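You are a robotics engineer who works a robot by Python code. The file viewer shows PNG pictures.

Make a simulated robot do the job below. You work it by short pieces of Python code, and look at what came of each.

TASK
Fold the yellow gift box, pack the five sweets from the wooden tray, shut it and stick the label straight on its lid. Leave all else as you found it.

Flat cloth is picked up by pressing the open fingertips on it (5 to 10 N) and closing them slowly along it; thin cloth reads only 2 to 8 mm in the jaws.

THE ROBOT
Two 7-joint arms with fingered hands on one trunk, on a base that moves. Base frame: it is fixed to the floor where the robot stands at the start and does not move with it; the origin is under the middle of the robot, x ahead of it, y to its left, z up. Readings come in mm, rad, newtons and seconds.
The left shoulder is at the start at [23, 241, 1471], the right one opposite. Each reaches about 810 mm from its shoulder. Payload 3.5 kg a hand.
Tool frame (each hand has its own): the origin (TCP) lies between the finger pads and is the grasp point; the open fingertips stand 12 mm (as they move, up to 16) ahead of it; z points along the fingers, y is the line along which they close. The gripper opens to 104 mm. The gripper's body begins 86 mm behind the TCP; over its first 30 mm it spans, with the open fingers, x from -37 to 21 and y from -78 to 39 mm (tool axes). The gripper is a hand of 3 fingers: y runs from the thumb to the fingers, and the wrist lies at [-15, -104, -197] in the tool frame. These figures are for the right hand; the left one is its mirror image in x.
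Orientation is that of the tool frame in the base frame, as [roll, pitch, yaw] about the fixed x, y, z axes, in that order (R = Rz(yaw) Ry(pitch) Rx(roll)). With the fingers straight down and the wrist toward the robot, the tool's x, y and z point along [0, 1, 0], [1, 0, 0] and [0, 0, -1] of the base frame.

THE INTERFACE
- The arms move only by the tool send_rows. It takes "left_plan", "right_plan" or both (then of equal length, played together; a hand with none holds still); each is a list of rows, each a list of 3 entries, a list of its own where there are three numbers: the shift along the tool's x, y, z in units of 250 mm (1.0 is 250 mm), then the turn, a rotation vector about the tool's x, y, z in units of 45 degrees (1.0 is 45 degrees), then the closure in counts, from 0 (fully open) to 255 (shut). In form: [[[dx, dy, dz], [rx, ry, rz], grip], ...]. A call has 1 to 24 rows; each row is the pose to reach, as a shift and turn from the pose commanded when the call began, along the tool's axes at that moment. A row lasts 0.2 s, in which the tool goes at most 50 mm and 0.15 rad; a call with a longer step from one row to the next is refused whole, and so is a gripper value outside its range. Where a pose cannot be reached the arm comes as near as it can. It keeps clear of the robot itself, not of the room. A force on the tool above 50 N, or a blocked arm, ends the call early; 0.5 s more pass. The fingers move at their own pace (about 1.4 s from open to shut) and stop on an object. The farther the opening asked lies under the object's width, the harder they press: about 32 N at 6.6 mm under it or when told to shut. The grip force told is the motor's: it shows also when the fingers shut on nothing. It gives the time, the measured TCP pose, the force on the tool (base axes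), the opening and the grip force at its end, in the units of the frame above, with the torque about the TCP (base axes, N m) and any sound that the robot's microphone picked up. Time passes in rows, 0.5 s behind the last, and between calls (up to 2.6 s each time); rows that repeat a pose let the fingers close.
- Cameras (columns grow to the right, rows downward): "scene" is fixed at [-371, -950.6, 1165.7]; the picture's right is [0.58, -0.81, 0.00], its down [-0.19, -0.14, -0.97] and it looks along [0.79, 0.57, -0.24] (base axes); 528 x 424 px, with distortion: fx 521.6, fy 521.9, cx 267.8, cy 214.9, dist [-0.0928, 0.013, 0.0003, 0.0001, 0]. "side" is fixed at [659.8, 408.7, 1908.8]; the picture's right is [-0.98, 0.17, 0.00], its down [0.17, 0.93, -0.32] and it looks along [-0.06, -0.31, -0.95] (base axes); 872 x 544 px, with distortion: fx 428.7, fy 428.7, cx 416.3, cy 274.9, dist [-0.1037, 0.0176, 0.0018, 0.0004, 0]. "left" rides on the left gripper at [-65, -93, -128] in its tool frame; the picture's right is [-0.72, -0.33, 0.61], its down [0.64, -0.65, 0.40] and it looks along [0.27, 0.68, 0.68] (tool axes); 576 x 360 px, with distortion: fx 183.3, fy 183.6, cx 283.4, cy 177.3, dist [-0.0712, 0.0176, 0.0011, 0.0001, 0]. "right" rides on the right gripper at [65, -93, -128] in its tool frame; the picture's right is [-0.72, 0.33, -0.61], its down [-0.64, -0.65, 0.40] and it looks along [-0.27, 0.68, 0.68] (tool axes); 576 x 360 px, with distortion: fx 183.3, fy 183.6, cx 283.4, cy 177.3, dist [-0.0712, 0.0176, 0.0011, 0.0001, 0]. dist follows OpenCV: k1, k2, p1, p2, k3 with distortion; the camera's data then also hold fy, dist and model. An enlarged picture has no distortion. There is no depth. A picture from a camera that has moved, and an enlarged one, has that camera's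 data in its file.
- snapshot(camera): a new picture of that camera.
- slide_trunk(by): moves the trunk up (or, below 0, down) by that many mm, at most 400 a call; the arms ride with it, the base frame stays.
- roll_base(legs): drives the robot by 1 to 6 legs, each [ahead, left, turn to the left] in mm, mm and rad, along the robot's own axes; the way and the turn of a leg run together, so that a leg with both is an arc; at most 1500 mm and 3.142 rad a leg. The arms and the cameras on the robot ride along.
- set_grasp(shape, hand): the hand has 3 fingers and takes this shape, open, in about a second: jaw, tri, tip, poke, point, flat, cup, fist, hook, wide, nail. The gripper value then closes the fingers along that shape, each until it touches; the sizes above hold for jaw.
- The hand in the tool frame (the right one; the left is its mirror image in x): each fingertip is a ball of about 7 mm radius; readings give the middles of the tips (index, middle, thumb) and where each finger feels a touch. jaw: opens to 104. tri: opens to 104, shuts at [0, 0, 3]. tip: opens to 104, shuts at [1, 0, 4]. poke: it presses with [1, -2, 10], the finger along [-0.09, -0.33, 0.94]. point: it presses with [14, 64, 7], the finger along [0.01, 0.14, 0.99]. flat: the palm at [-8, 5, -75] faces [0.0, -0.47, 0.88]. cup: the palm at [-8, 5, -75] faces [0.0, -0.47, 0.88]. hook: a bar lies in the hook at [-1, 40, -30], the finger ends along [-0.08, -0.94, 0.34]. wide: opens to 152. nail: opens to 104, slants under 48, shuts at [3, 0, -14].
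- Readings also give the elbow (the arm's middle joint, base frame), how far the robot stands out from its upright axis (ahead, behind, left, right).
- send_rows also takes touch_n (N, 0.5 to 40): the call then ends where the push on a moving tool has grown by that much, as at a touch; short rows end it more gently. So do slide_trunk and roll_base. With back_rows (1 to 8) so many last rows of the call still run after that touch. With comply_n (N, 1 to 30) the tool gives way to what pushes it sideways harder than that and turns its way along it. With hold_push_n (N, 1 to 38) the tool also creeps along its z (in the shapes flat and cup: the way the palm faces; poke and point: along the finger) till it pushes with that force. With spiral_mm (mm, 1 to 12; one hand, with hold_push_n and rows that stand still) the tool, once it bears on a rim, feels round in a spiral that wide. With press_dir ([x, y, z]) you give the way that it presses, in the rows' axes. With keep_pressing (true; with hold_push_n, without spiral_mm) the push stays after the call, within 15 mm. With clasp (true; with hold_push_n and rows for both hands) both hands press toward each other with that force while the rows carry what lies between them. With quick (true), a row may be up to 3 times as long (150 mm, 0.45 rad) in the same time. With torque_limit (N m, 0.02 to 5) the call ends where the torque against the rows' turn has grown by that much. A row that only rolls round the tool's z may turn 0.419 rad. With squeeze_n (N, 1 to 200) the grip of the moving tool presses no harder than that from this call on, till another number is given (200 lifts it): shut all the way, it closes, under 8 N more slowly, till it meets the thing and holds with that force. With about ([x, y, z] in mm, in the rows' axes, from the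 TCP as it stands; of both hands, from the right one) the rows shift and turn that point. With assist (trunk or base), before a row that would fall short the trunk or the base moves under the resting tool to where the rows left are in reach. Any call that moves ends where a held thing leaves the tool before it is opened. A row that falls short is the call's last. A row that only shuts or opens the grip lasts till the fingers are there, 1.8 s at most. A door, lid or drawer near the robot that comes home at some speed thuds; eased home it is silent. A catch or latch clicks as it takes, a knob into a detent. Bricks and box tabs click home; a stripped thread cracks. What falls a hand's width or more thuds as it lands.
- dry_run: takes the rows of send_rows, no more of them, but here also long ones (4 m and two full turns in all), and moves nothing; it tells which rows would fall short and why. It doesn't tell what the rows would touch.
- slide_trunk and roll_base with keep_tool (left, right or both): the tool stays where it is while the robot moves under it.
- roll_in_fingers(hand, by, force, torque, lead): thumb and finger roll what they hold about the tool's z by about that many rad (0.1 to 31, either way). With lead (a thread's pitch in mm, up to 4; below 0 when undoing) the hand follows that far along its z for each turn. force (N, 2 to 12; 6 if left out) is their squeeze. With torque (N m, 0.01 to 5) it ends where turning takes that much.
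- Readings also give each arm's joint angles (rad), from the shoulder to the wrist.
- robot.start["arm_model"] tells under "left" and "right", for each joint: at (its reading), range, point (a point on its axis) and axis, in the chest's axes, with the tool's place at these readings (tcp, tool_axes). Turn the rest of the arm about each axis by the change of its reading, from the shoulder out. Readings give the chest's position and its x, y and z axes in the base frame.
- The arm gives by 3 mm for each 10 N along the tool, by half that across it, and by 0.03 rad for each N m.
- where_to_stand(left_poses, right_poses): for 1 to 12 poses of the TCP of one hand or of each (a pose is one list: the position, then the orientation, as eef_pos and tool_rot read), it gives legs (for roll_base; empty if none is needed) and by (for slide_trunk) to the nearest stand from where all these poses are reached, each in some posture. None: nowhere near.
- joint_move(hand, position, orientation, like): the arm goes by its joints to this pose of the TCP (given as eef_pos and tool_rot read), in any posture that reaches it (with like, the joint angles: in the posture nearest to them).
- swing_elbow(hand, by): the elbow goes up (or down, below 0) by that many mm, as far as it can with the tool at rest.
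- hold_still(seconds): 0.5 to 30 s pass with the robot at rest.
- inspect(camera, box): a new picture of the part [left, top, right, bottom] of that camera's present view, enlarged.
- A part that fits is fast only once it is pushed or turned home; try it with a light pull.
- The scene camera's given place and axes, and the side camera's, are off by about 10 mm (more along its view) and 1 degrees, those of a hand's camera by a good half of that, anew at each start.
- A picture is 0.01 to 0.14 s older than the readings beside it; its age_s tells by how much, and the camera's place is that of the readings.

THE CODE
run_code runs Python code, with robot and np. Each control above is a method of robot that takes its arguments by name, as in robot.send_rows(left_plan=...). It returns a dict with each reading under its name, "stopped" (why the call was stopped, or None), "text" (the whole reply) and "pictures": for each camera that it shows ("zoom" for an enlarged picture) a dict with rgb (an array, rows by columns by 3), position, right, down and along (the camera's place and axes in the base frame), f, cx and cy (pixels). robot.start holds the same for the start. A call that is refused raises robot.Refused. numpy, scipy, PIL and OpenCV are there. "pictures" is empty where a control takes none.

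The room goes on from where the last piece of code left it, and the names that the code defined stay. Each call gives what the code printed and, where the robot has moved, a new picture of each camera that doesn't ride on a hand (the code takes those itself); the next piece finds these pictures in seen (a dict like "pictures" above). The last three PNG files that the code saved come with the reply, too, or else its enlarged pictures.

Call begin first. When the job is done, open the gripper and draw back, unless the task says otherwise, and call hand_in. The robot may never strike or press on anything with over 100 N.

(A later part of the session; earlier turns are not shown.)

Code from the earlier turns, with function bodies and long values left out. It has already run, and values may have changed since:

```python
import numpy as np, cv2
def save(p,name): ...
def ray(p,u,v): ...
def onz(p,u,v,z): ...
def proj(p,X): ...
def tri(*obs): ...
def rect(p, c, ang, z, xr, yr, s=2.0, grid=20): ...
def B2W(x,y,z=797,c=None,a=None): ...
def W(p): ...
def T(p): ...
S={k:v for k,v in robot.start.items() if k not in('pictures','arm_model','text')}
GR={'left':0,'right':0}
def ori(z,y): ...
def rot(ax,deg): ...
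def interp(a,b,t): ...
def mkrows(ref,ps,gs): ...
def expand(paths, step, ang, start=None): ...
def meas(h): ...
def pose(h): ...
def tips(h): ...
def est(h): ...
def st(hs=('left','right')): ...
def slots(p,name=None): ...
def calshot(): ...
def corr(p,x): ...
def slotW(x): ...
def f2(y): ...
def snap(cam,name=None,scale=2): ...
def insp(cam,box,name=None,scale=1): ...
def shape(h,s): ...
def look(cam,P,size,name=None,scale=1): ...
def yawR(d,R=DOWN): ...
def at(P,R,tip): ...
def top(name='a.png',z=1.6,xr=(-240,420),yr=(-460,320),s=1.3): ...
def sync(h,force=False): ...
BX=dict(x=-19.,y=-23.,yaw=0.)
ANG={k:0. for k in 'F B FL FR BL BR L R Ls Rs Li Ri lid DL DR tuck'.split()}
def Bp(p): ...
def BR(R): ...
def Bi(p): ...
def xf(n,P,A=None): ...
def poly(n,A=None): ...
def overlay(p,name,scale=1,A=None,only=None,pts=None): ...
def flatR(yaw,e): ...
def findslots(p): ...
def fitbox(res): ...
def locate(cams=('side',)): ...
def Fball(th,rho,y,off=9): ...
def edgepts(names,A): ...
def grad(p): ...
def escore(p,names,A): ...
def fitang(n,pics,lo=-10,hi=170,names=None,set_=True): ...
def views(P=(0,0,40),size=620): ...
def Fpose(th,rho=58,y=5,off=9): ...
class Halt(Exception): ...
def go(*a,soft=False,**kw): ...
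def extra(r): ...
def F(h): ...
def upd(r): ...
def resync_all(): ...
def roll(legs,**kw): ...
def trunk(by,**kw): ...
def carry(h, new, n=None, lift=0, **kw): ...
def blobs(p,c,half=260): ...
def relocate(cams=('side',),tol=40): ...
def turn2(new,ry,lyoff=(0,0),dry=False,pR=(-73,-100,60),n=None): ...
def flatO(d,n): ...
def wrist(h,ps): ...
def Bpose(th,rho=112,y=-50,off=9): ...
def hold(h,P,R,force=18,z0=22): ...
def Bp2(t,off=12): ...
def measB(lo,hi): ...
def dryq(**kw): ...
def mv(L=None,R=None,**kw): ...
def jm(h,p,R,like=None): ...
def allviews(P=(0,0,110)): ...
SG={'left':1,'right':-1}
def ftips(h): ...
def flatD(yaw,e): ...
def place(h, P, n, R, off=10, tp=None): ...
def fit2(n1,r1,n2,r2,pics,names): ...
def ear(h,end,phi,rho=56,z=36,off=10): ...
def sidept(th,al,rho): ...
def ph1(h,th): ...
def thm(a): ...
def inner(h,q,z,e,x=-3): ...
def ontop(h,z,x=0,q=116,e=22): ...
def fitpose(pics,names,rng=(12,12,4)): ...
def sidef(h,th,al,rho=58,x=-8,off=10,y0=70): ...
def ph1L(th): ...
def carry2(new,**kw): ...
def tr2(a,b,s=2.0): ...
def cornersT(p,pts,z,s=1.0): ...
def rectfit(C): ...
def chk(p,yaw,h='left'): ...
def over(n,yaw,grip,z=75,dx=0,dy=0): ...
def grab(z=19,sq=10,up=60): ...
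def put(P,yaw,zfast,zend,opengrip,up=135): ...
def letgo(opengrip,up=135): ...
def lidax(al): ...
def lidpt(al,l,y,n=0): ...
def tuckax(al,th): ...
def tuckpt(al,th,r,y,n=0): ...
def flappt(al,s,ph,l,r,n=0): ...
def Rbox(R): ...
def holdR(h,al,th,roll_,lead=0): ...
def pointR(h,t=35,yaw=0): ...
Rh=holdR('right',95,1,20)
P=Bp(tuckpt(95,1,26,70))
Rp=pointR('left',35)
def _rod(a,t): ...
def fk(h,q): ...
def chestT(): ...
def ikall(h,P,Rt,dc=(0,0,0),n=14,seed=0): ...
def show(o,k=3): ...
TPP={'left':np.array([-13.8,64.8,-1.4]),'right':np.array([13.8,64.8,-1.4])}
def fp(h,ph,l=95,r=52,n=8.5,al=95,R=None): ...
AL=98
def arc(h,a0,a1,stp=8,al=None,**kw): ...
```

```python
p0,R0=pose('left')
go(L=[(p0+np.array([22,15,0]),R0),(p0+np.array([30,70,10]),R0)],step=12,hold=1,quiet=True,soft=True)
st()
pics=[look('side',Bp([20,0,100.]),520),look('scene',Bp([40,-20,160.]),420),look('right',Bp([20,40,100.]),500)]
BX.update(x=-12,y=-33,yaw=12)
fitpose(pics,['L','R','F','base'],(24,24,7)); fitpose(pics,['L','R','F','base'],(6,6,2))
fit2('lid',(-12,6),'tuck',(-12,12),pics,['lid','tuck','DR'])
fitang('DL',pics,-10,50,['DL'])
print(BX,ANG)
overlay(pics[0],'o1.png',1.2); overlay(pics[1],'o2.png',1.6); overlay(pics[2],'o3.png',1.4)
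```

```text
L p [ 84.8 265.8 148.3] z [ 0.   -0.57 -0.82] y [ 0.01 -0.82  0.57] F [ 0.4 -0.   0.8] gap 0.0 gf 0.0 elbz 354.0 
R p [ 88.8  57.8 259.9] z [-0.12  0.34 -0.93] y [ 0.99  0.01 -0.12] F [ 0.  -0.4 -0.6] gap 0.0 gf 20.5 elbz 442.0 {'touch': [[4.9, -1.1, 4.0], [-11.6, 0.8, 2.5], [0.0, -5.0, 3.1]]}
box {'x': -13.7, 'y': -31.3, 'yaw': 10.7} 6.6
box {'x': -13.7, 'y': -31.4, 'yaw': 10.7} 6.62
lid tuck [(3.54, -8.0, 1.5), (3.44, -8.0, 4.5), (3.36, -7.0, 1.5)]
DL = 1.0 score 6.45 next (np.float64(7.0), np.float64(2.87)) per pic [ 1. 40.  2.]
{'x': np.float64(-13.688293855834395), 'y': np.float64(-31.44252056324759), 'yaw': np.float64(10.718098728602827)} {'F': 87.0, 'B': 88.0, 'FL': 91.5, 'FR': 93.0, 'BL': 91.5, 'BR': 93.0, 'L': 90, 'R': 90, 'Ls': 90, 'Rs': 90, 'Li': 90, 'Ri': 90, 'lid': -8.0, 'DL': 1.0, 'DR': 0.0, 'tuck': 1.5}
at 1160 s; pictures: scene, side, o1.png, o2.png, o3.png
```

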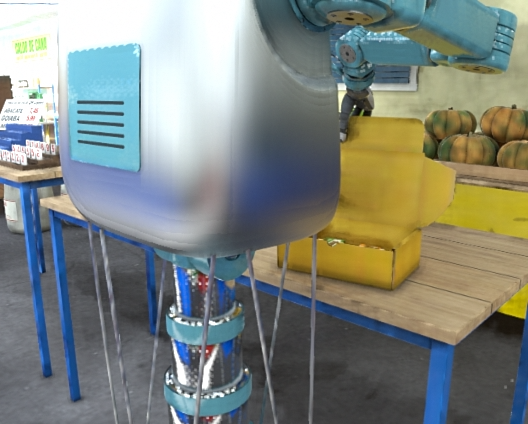

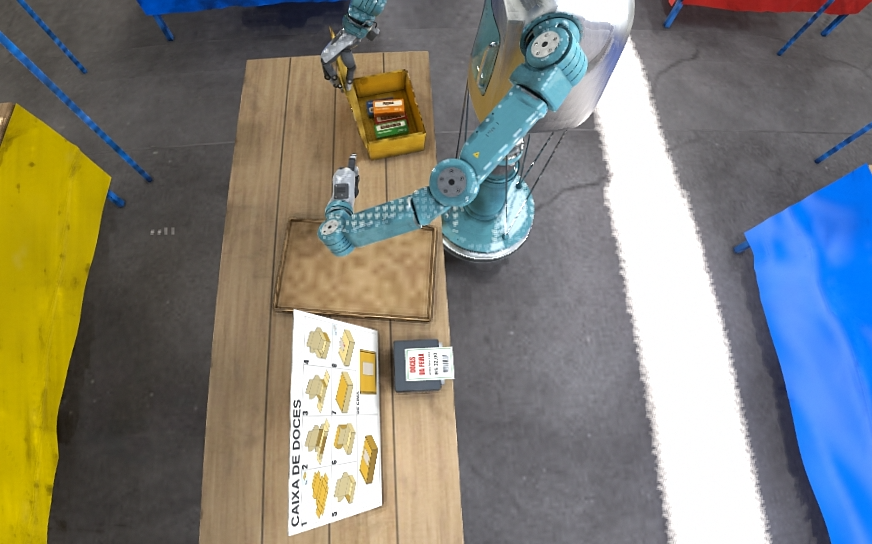

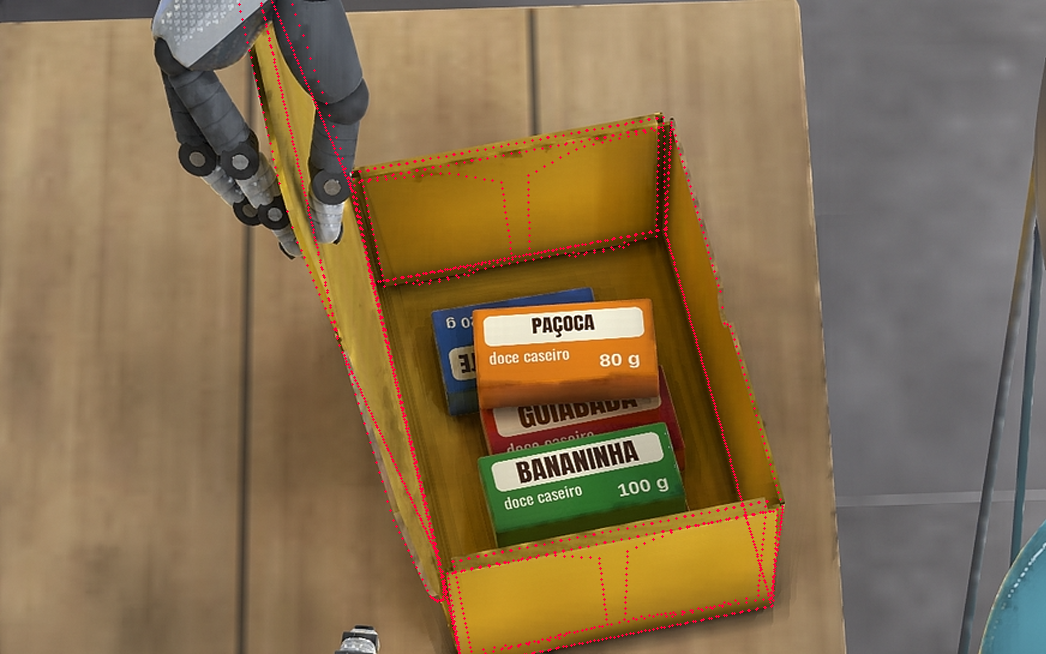

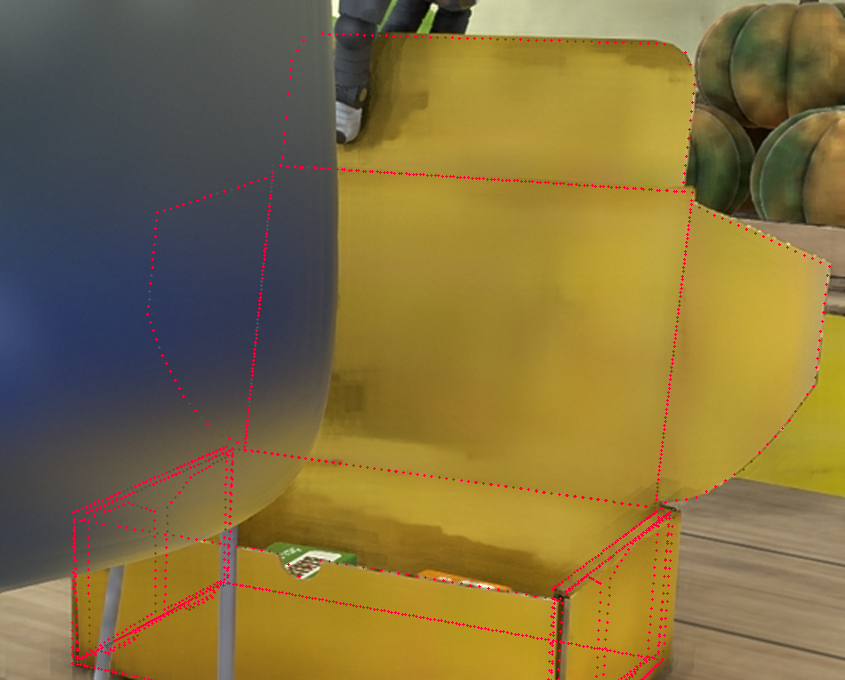

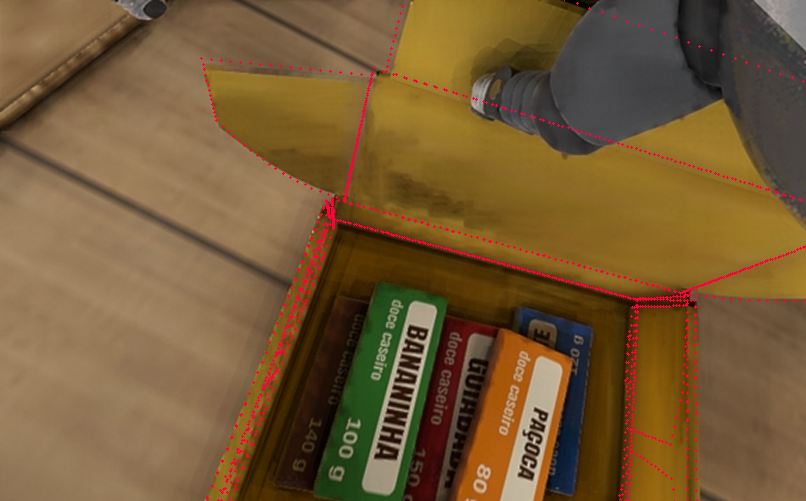

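```python
pb=Bi(tips('right').mean(0)); print(np.round(pb,1), np.round(Bi(pose('right')[0]),1))
yb=Bi(pose('right')[0])[1]
AL=95
Rh=holdR('right',AL,1,20); P=Bp(tuckpt(AL,1,26,yb))
print(np.round(P-pose('right')[0],1))
go(R=[(P,Rh,255)],step=4,ang=0.03,squeeze_n=30,hold=2,quiet=True,soft=True)
print(F('right'),S['right_grasp_force'])
def pressdown(h,f,dirT=None):
    p0,R0=pose(h); d=R0.T@(np.array([0,0,-1.]) if dirT is None else dirT)
    kw={'L' if h=='left' else 'R':[(None,None)]}
    go(**kw,hold=10,hold_push_n=f,press_dir=[float(v) for v in d],keep_pressing=True,quiet=True,soft=True)
    print('press',np.round(F(h),1),np.round(Bi(meas(h)[0]),1),S['stopped'])
pressdown('right',10)
pics=[look('side',Bp([20,0,100.]),520),look('scene',Bp([40,-20,160.]),420),look('right',Bp([20,40,100.]),500)]
fitpose(pics,['L','R','F','base'],(6,6,2))
fit2('lid',(-12,6),'tuck',(-20,20),pics,['lid','tuck','DR'])
overlay(pics[0],'o1.png',1.2); overlay(pics[1],'o2.png',1.6)
```

```text
[115.8  67.8 256.2] [117.4  68.6 261.3]
[-16.  -3.   1.]
[ 0.1 -0.2 -0.1] 29.6
  >> right_still pressing with: 10
press [ 1.2 -1.4  8.7] [102.   69.5 261.1] None
box {'x': -12.8, 'y': -32.8, 'yaw': 11.0} 6.01
lid tuck [(4.49, -4.0, 4.0), (4.45, -4.0, 5.5), (4.28, -4.0, 8.5)]
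at 1164 s; pictures: scene, side, o1.png, o2.png
```

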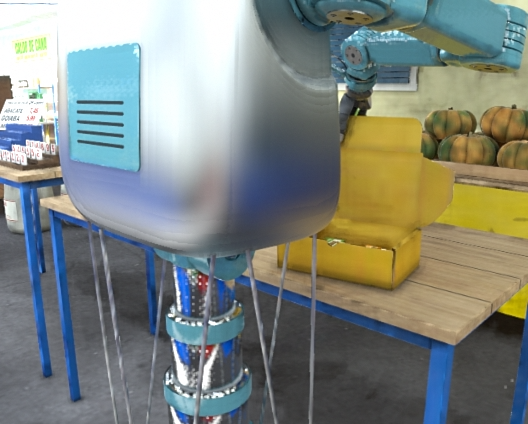

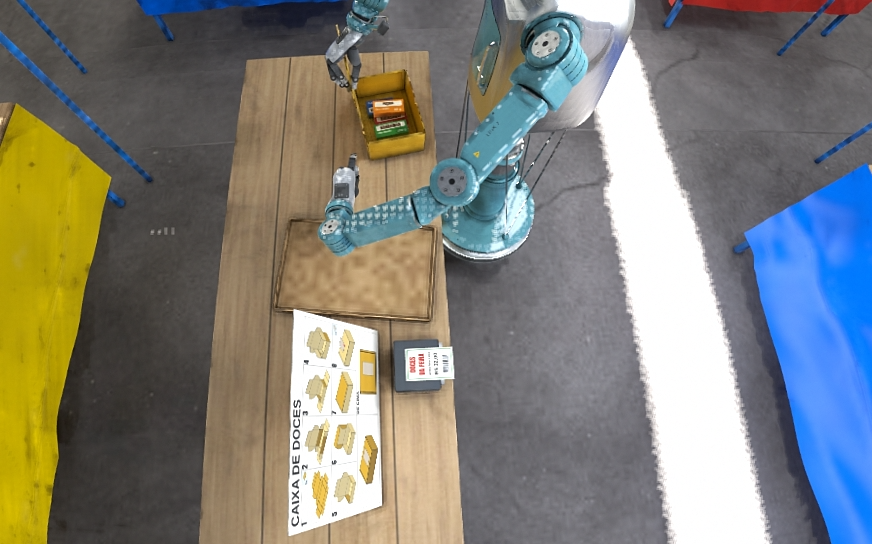

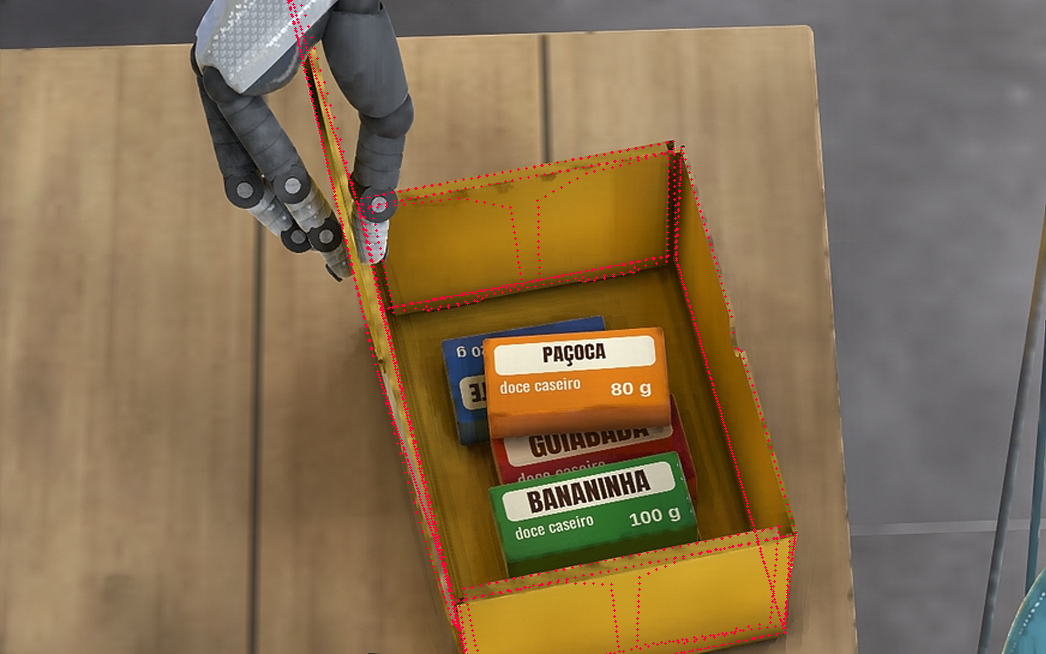

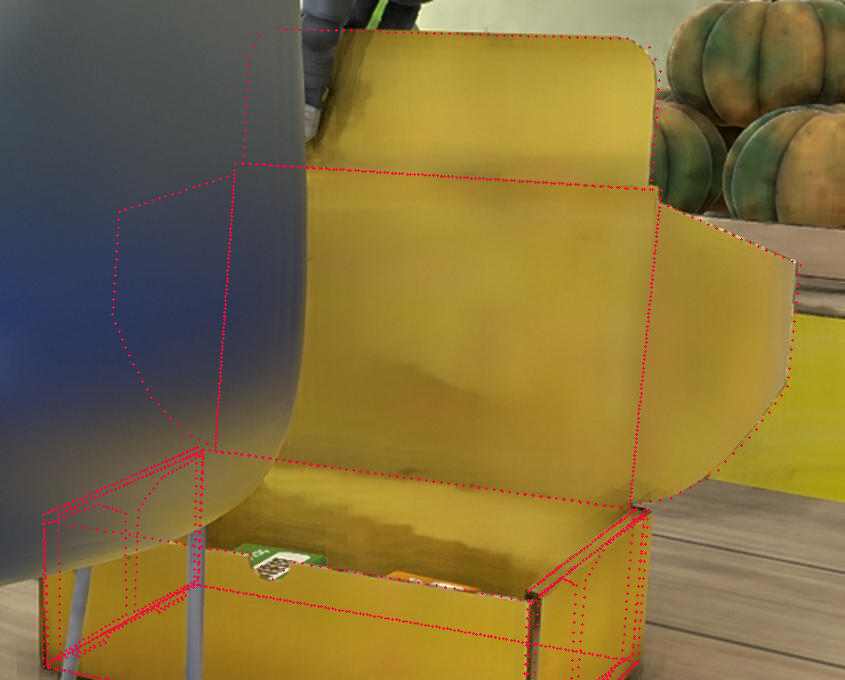

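```python
AL=96
mv(L=[fp('left',0,r=92,n=18,al=AL),fp('left',0,r=55,n=16,al=AL)],step=20)
for a0,a1 in [(0,24),(24,50)]:
    go(L=arc('left',a0,a1,r=55),hold=2,quiet=True,soft=True)
    print(a1,np.round(F('left'),1),np.round(F('right'),1),S['stopped'],np.round(Bi(meas('right')[0]),1))
pics=[look('side',Bp([20,40,100.]),420),look('right',Bp([40,70,120.]),380)]
fitang('DL',pics,0,70,['DL'])
overlay(pics[0],'o1.png',1.2); overlay(pics[1],'o2.png',1.4)
```

```text
>> right_still pressing with: 10
  >> right_still pressing with: 10
24 [ 2.4  0.2 -0.5] [-0.3 -1.7 10.2] None [101.6  70.7 261.1]
  >> right_still pressing with: 10
50 [ 1.8  1.6 -0.8] [ 0.4 -1.9 10.1] None [101.7  70.7 261.1]
DL = 51.0 score 5.62 next (np.float64(57.0), np.float64(3.02)) per pic [50. 52.]
at 1168 s; pictures: scene, side, o1.png, o2.png
```

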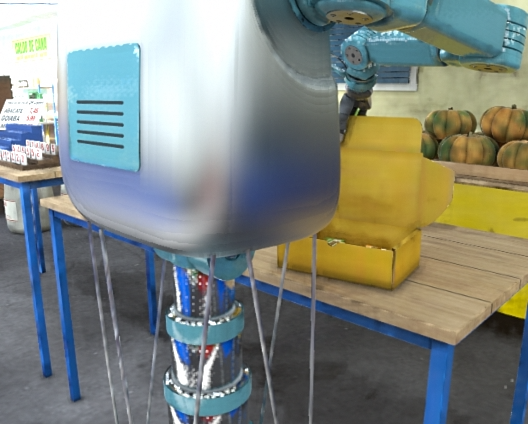

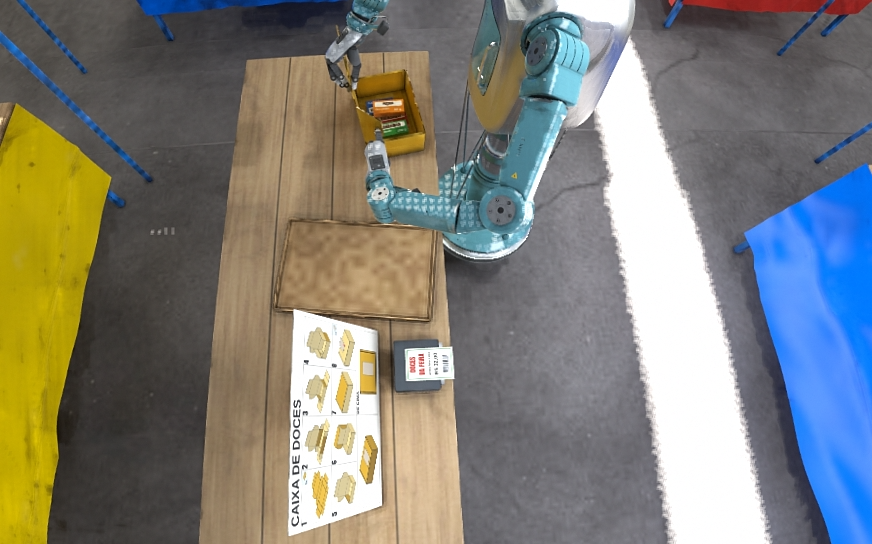

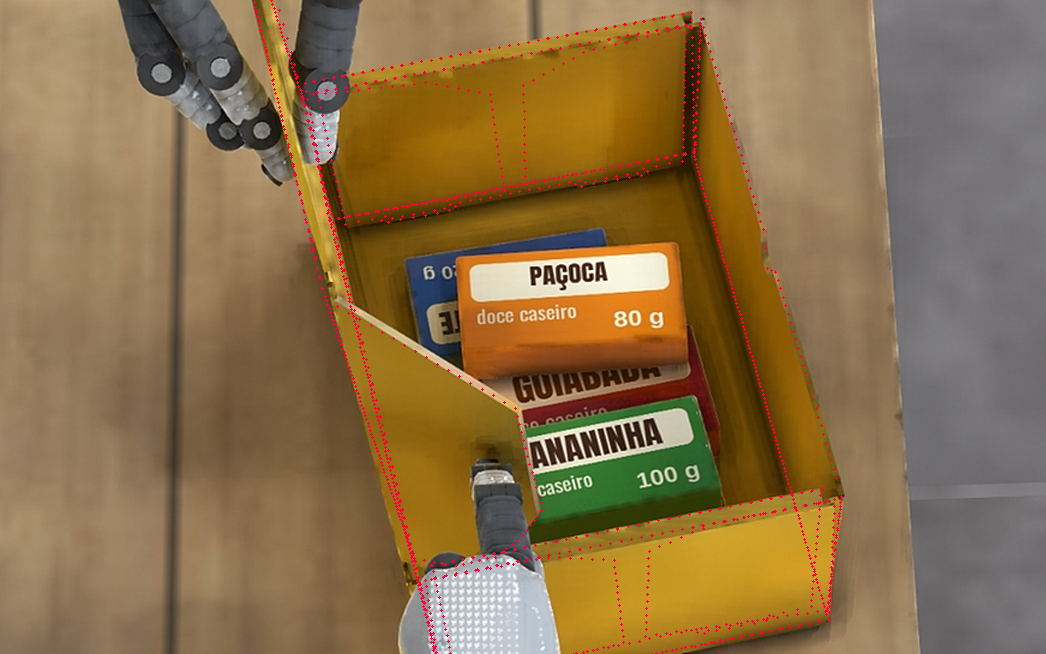

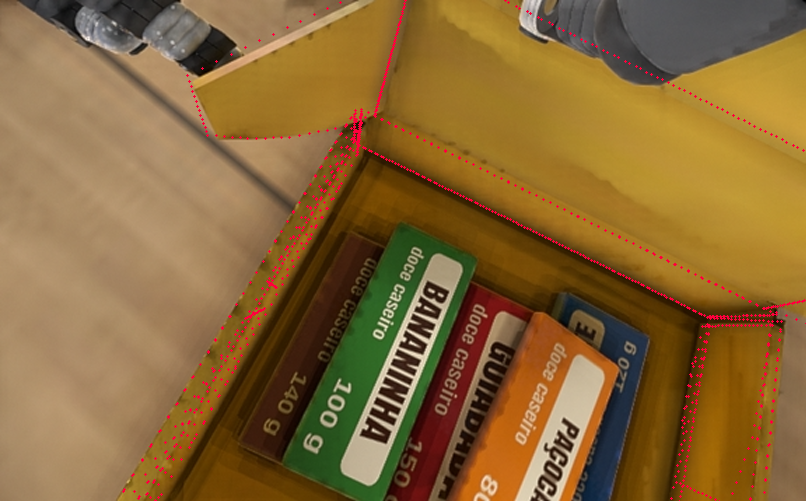

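```python
go(L=arc('left',50,93,r=55),hold=4,quiet=True,soft=True)
print(np.round(F('left'),1),np.round(F('right'),1),S['stopped'])
pics=[look('side',Bp([20,40,100.]),420),look('right',Bp([40,70,120.]),380)]
fitang('DL',pics,60,120,['DL'])
overlay(pics[0],'o1.png',1.2)
go(L=arc('left',93,55,r=55)+[fp('left',45,r=55,n=30,al=AL)],hold=4,quiet=True,soft=True)
pics=[look('side',Bp([20,40,100.]),420),look('right',Bp([40,70,120.]),380)]
fitang('DL',pics,30,120,['DL'])
overlay(pics[0],'o2.png',1.2); overlay(pics[1],'o3.png',1.4)
```

```text
>> right_still pressing with: 10
[ 0.4  2.  -0.2] [ 0.9 -1.6  9.8] None
DL = 93.0 score 4.29 next (np.float64(99.0), np.float64(4.04)) per pic [ 92. 102.]
  >> right_still pressing with: 10
DL = 60.0 score 5.95 next (np.float64(102.0), np.float64(3.2)) per pic [ 58. 102.]
at 1174 s; pictures: scene, side, o1.png, o2.png, o3.png
```

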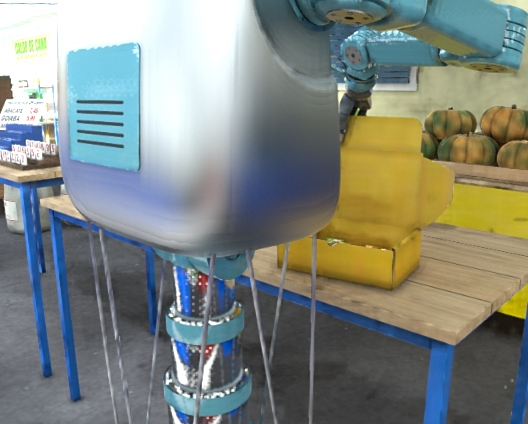

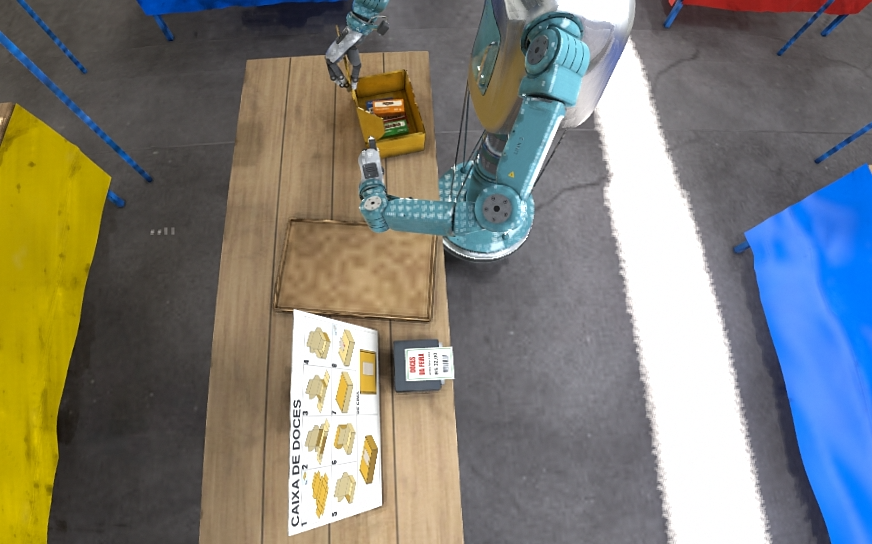

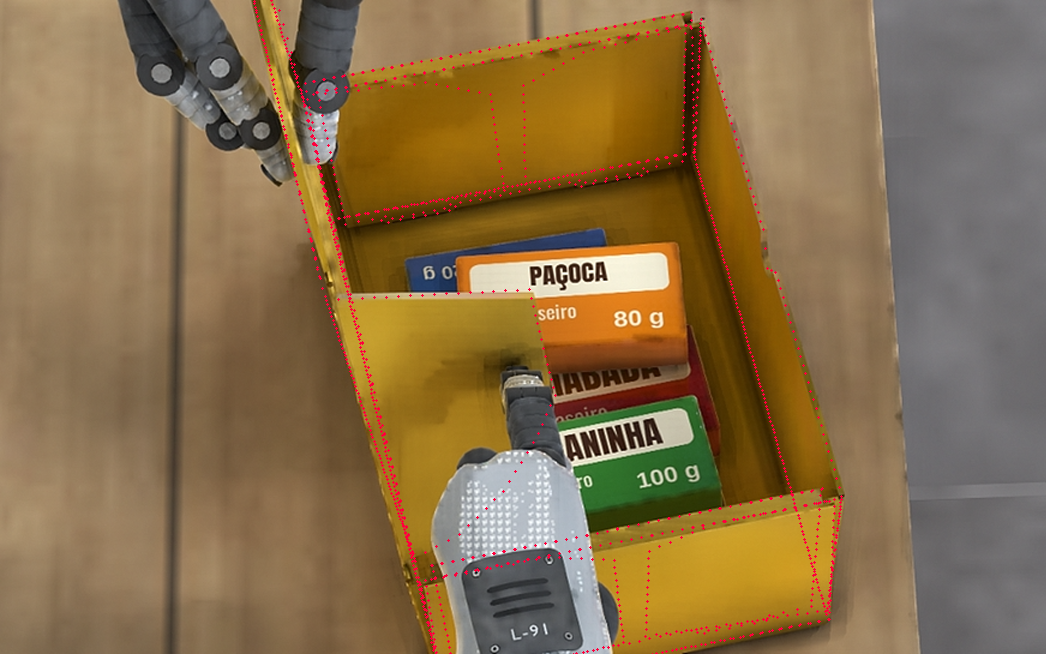

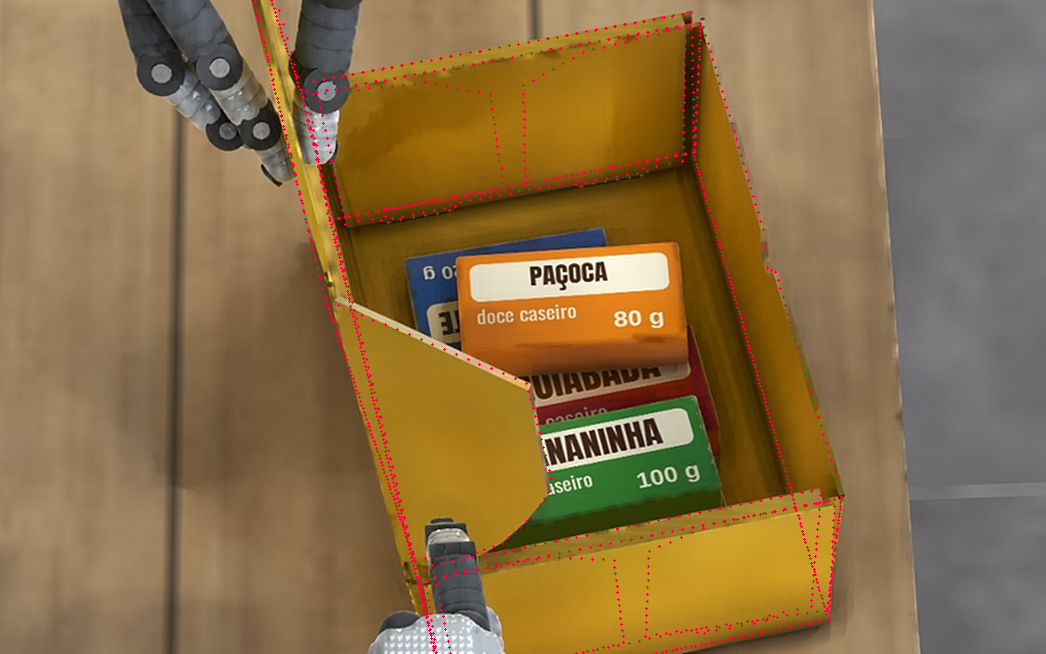

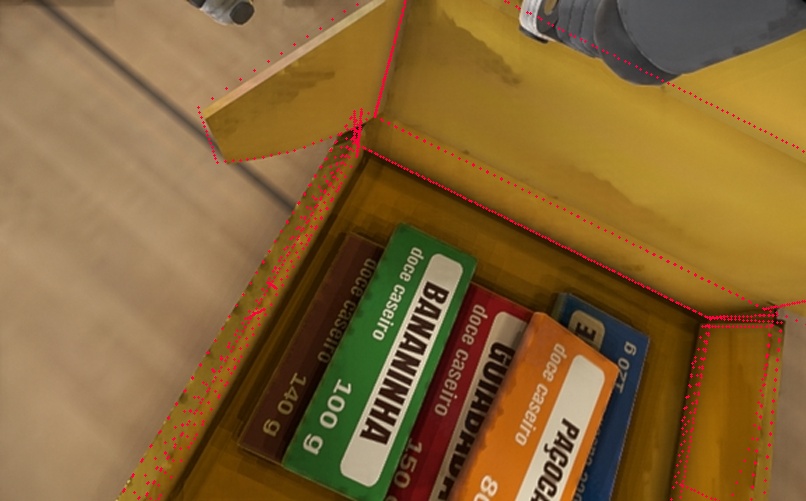

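```python
ANG['DL']=59
def unpress(h):
    pm,Rm=meas(h); p0,R0=pose(h)
    print('cmd-meas',np.round(p0-pm,1))
    kw={'L' if h=='left' else 'R':[(np.array([p0[0],p0[1],pm[2]+0.3]),R0)]}
    go(**kw,hold=3,quiet=True,soft=True); print('unpressed',np.round(F(h),1),np.round(meas(h)[0]-pm,1))
unpress('right')
Rv=pointR('left',-6)
def tipto(h,Pb,R): return (at(Bp(np.array(Pb,float)),R,TPP[h]),R)
mv(L=[tipto('left',(20,200,170),pointR('left',30)),tipto('left',(-55,130,130),Rv),tipto('left',(-55,102,110),Rv)],step=25)
go(L=[tipto('left',(-55,104,69),Rv)],step=10,touch_n=3,quiet=True)
print(np.round(Bi(tips('left')[0]),1),np.round(Bi(tips('left')[2]),1),F('left'),F('right'))
z3=look('side',Bp([-40,100,80]),260,'l3.png',1.)
z1=look('right',Bp([-40,100,80]),260,'l1.png',1.3)
```

```text
cmd-meas [-0.4  0.5 -2.5]
unpressed [ 1.  -1.2  6.6] [-0.5 -0.1  0.2]
[-56.5 105.5  68.1] [-60.4 132.7  98.2] [ 0.6 -0.1  0.3] [ 1.6 -0.8  6. ]
at 1179 s; pictures: scene, side, l3.png, l1.png
```

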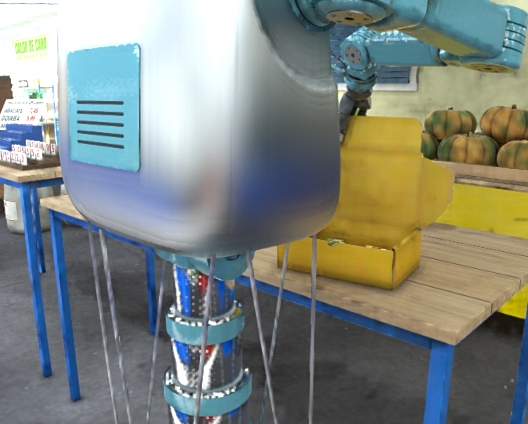

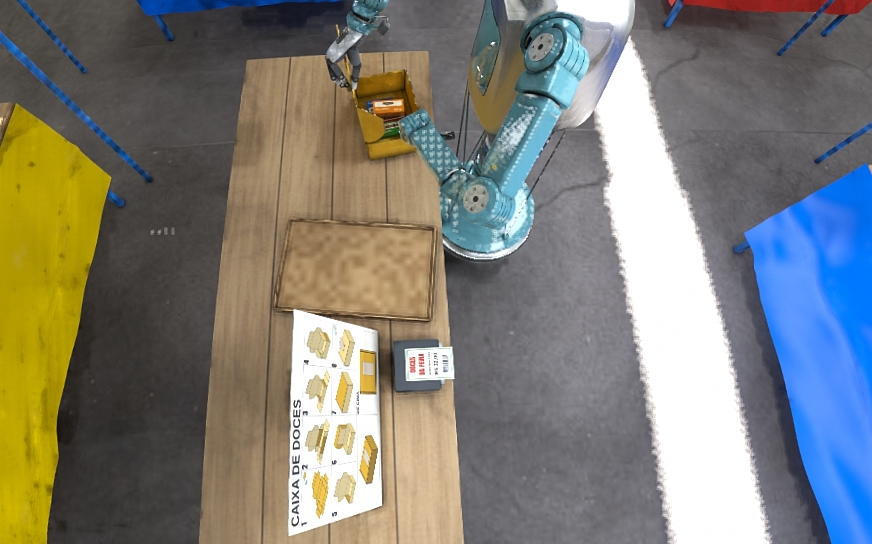

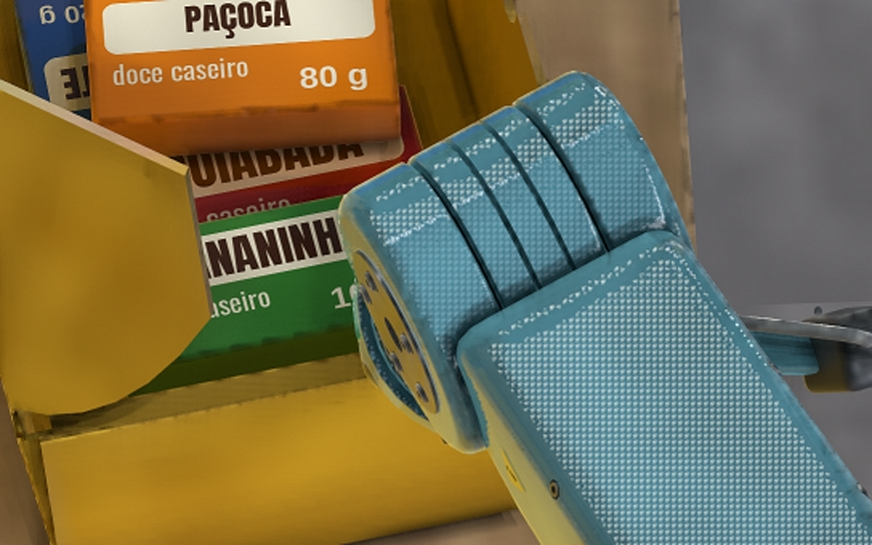

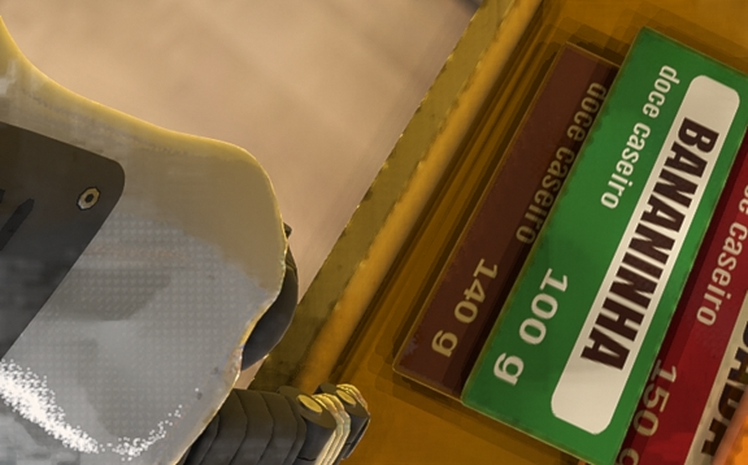

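```python
for k in range(3):
    fz=F('right')[2]
    if abs(fz)<1.2: break
    p0,R0=pose('right'); go(R=[(p0+np.array([0,0,min(2,0.35*fz)]),R0)],hold=3,quiet=True,soft=True); print(F('right'))
pr,Rr=pose('right'); pl,Rl=pose('left')
piv=Bp(np.array([92,70,0.]))
start=at(Bp(np.array([-55,110.5,69.])),Rl,TPP['left'])
Ls=[(start,Rl)];Rs=[(pr,Rr)]
for a in np.linspace(0,-13,9)[1:]:
    Q=rot([0,0,1],a)
    Ls.append((piv+Q@(start-piv),Q@Rl)); Rs.append((piv+Q@(pr-piv),Q@Rr))
go(L=Ls,R=Rs,hold=2,quiet=True,soft=True)
print(F('left'),F('right'),S['stopped'])
p0,R0=pose('left')
go(L=[(p0+np.array([0,-5,0]),R0),(p0+np.array([0,-5,50]),R0)],step=15,quiet=True,soft=True)
mv(L=[(Bp([-30,300,230.]),yawR(-50))],step=40)
Q=rot([0,0,1],-13); c=piv+Q@(Bp(np.zeros(3))-piv); BX.update(x=c[0],y=c[1],yaw=BX['yaw']-13)
pics=[look('side',Bp([20,0,100.]),520),look('scene',Bp([40,-20,160.]),420),look('right',Bp([20,40,100.]),500)]
fitpose(pics,['L','R','F','base'],(12,12,5))
fit2('lid',(-12,6),'tuck',(-20,20),pics,['lid','tuck','DR'])
overlay(pics[0],'o1.png',1.2); overlay(pics[1],'o2.png',1.6)
```

```text
[ 0.2 -0.6  2.8]
[0.4 0.1 2.2]
[ 0.2 -0.5  0.7]
[ 0.3 -4.8  0.5] [1.  3.8 2. ] None
box {'x': -25.9, 'y': -15.2, 'yaw': -0.7} 5.43
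lid tuck [(3.78, -1.0, -0.5), (3.73, -1.0, -3.5), (3.63, -2.0, -0.5)]
at 1189 s; pictures: scene, side, o1.png, o2.png
```

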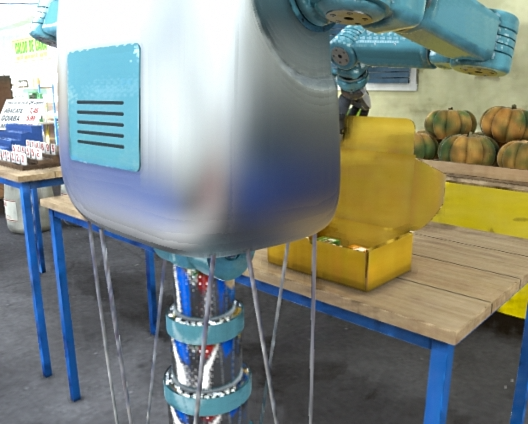

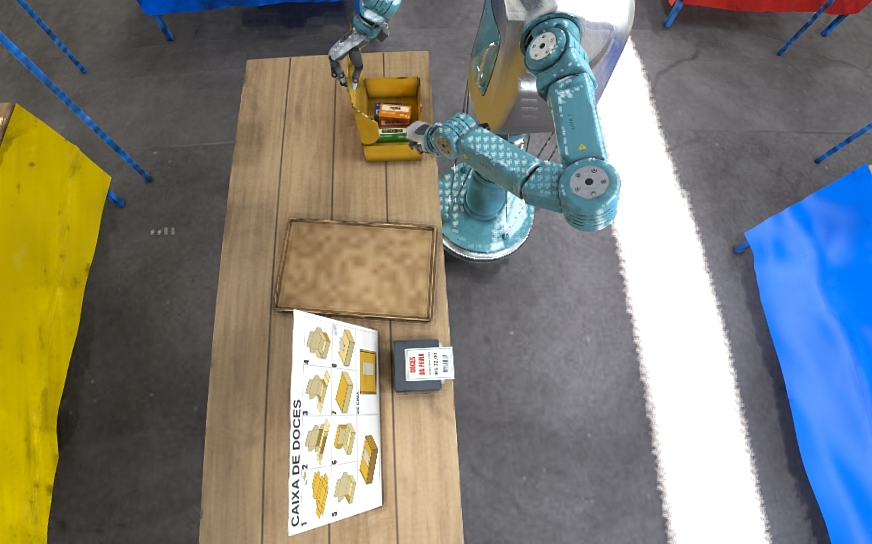

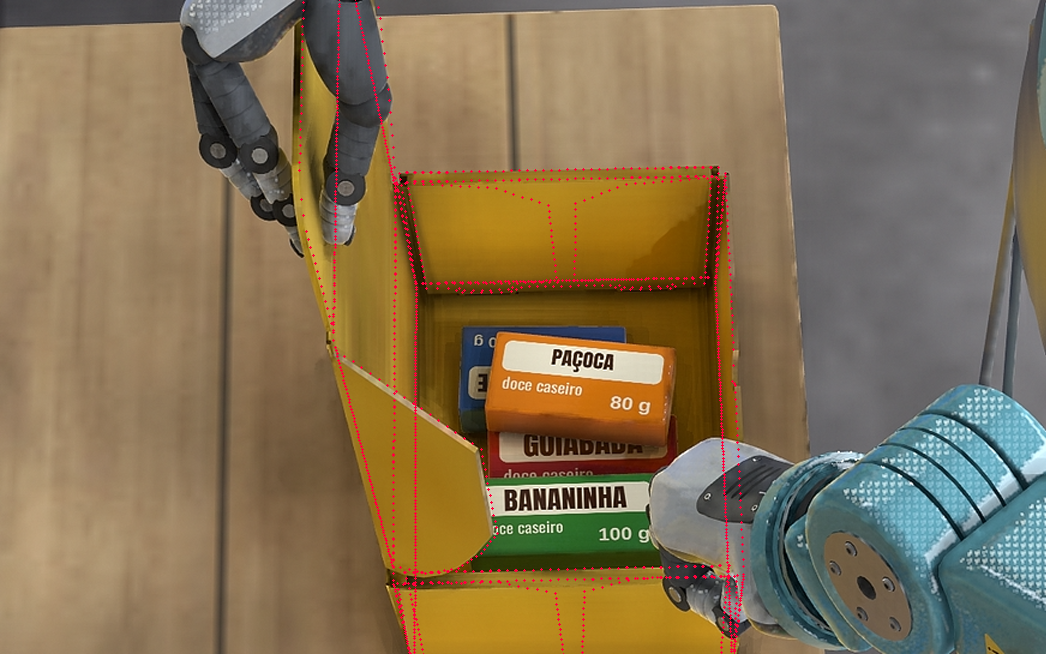

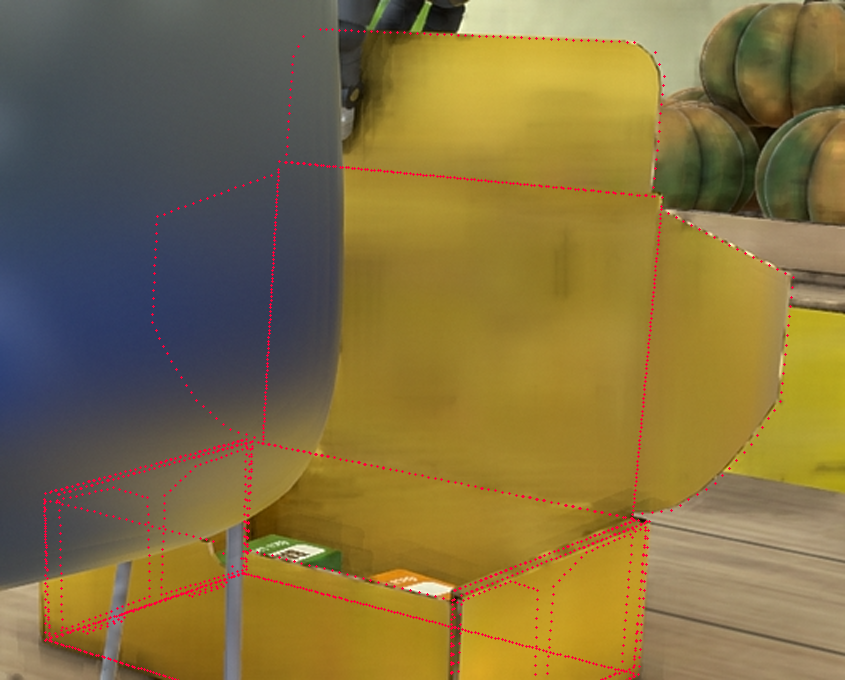

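```python
BX['y']=-14.0
p0,R0=pose('right')
go(R=[(None,None,130)],hold=2,quiet=True,soft=True)
mv(R=[(p0-R0[:,2]*90,R0)],step=25)
mv(R=[(np.array([20,-230,340.]),BR(rot([0,0,1],40)@holdR('right',92,0,20)))],step=40)
RpR=pointR('right',35)
mv(R=[(Bp([10,-330,200.]),RpR)],step=40)
shape('right','point')
print(S['right_fingertips'],S['right_joint angles'],S['left_joint angles'])
pics=[look('side',Bp([20,0,130.]),520),look('scene',Bp([40,-20,160.]),420),look('left',Bp([20,0,100.]),500)]
fit2('lid',(-12,6),'tuck',(-20,20),pics,['lid','tuck','DR'])
overlay(pics[0],'o1.png',1.2)
AL=90+(90-ANG['B'])-ANG['lid']; print(AL)
shape('left','jaw')
RhL=holdR('left',AL,1,20); PL=Bp(tuckpt(AL,1,26,-70))
Pi=np.array([30,100,400.])
o=ikall('left',Pi,RhL); show(o,5)
print(dryq(L=[(Pi,RhL),(PL-RhL[:,2]*90,RhL),(PL,RhL)],step=50))
```

```text
resync right [ 0.4 -3.2 -4. ] 0.0
[[13.6, 65.3, -0.5], [-10.1, -7.3, -55.0], [18.9, 32.6, -27.3]] [0.801, 1.241, -1.141, 1.328, 2.717, -1.381, -1.951] [0.827, 1.689, -1.133, 2.501, 1.326, -0.635, -0.007]
lid tuck [(6.78, -3.0, 1.0), (6.62, -3.0, 2.5), (6.53, -3.0, 4.0)]
95.0
  margin 0.27 [ 1.8  0.9 -1.4  2.2 -1.8  1.3 -1.6] elbow [-143.  446.  538.]
  margin 0.27 [ 1.7  0.9 -1.3  2.2  1.3 -1.4  1.5] elbow [-137.  442.  515.]
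  margin 0.24 [-0.7  2.3  1.   2.2 -1.7  0.9 -1.5] elbow [-179.  429.  648.]
  margin 0.24 [-0.7  2.3  1.   2.2  1.4 -0.9  1.6] elbow [-179.  429.  648.]
None
at 1199 s; pictures: scene, side, o1.png
```

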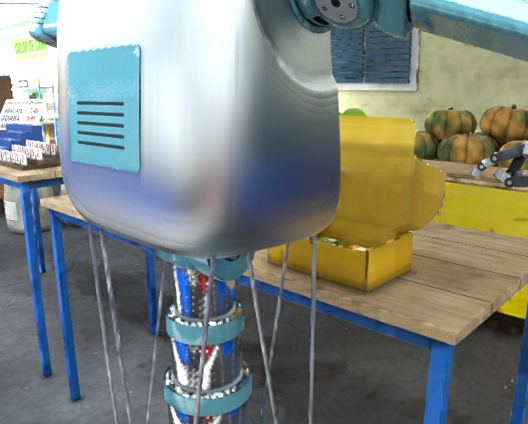

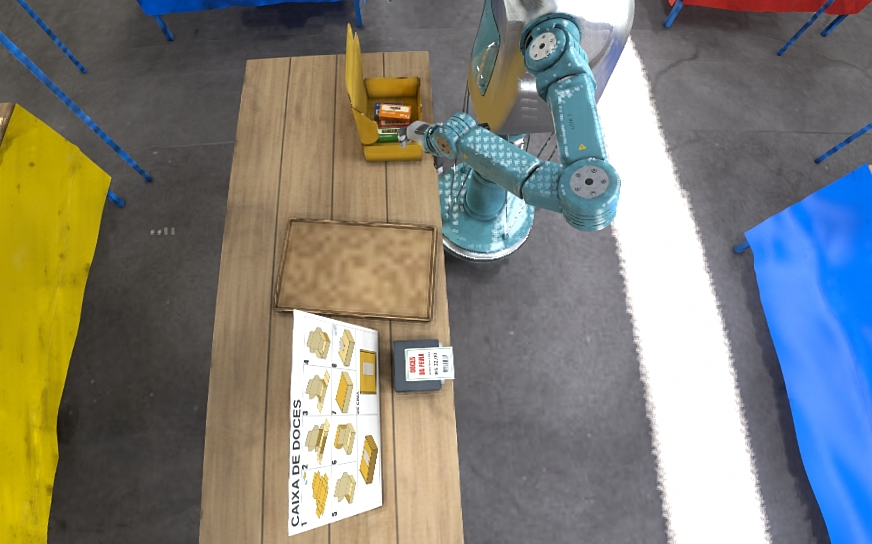

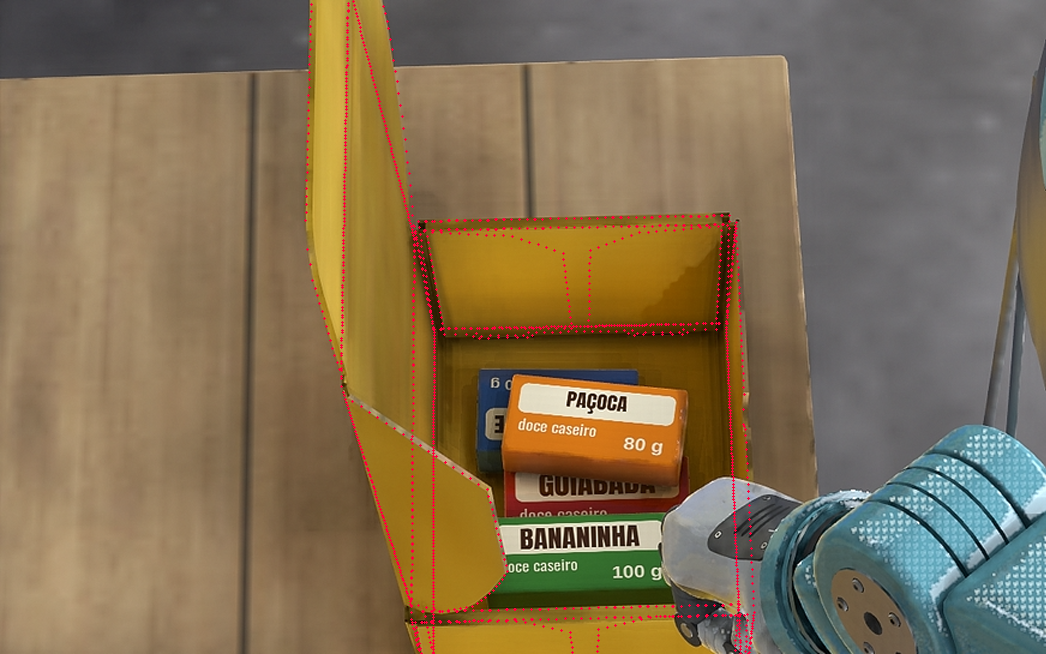

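```python
PL=Bp(tuckpt(AL,1,26,-75))
mv(L=[(np.array([10,230,350.]),BR(rot([0,0,1],-25)@RhL),130),(Pi,RhL)],step=40)
print(S['left_joint angles'])
mv(L=[(PL-RhL[:,2]*90,RhL,130)],step=45)
mv(L=[(PL,RhL,130)],step=20,hold=1)
print(S['left_joint angles'],F('left'))
z3=look('side',Bp(tuckpt(95,1,0,-70)),300,'l3.png',1.)
z1=look('scene',Bp(tuckpt(95,1,0,-70)),300,'l1.png',1.4)
```

```text
[1.471, 0.829, -1.033, 2.244, 1.222, -1.545, 1.442]
[1.314, 0.223, -1.381, 1.777, 0.723, -1.393, 1.618] [ 0.3  0.6 -0.6]
at 1205 s; pictures: scene, side, l3.png, l1.png
```

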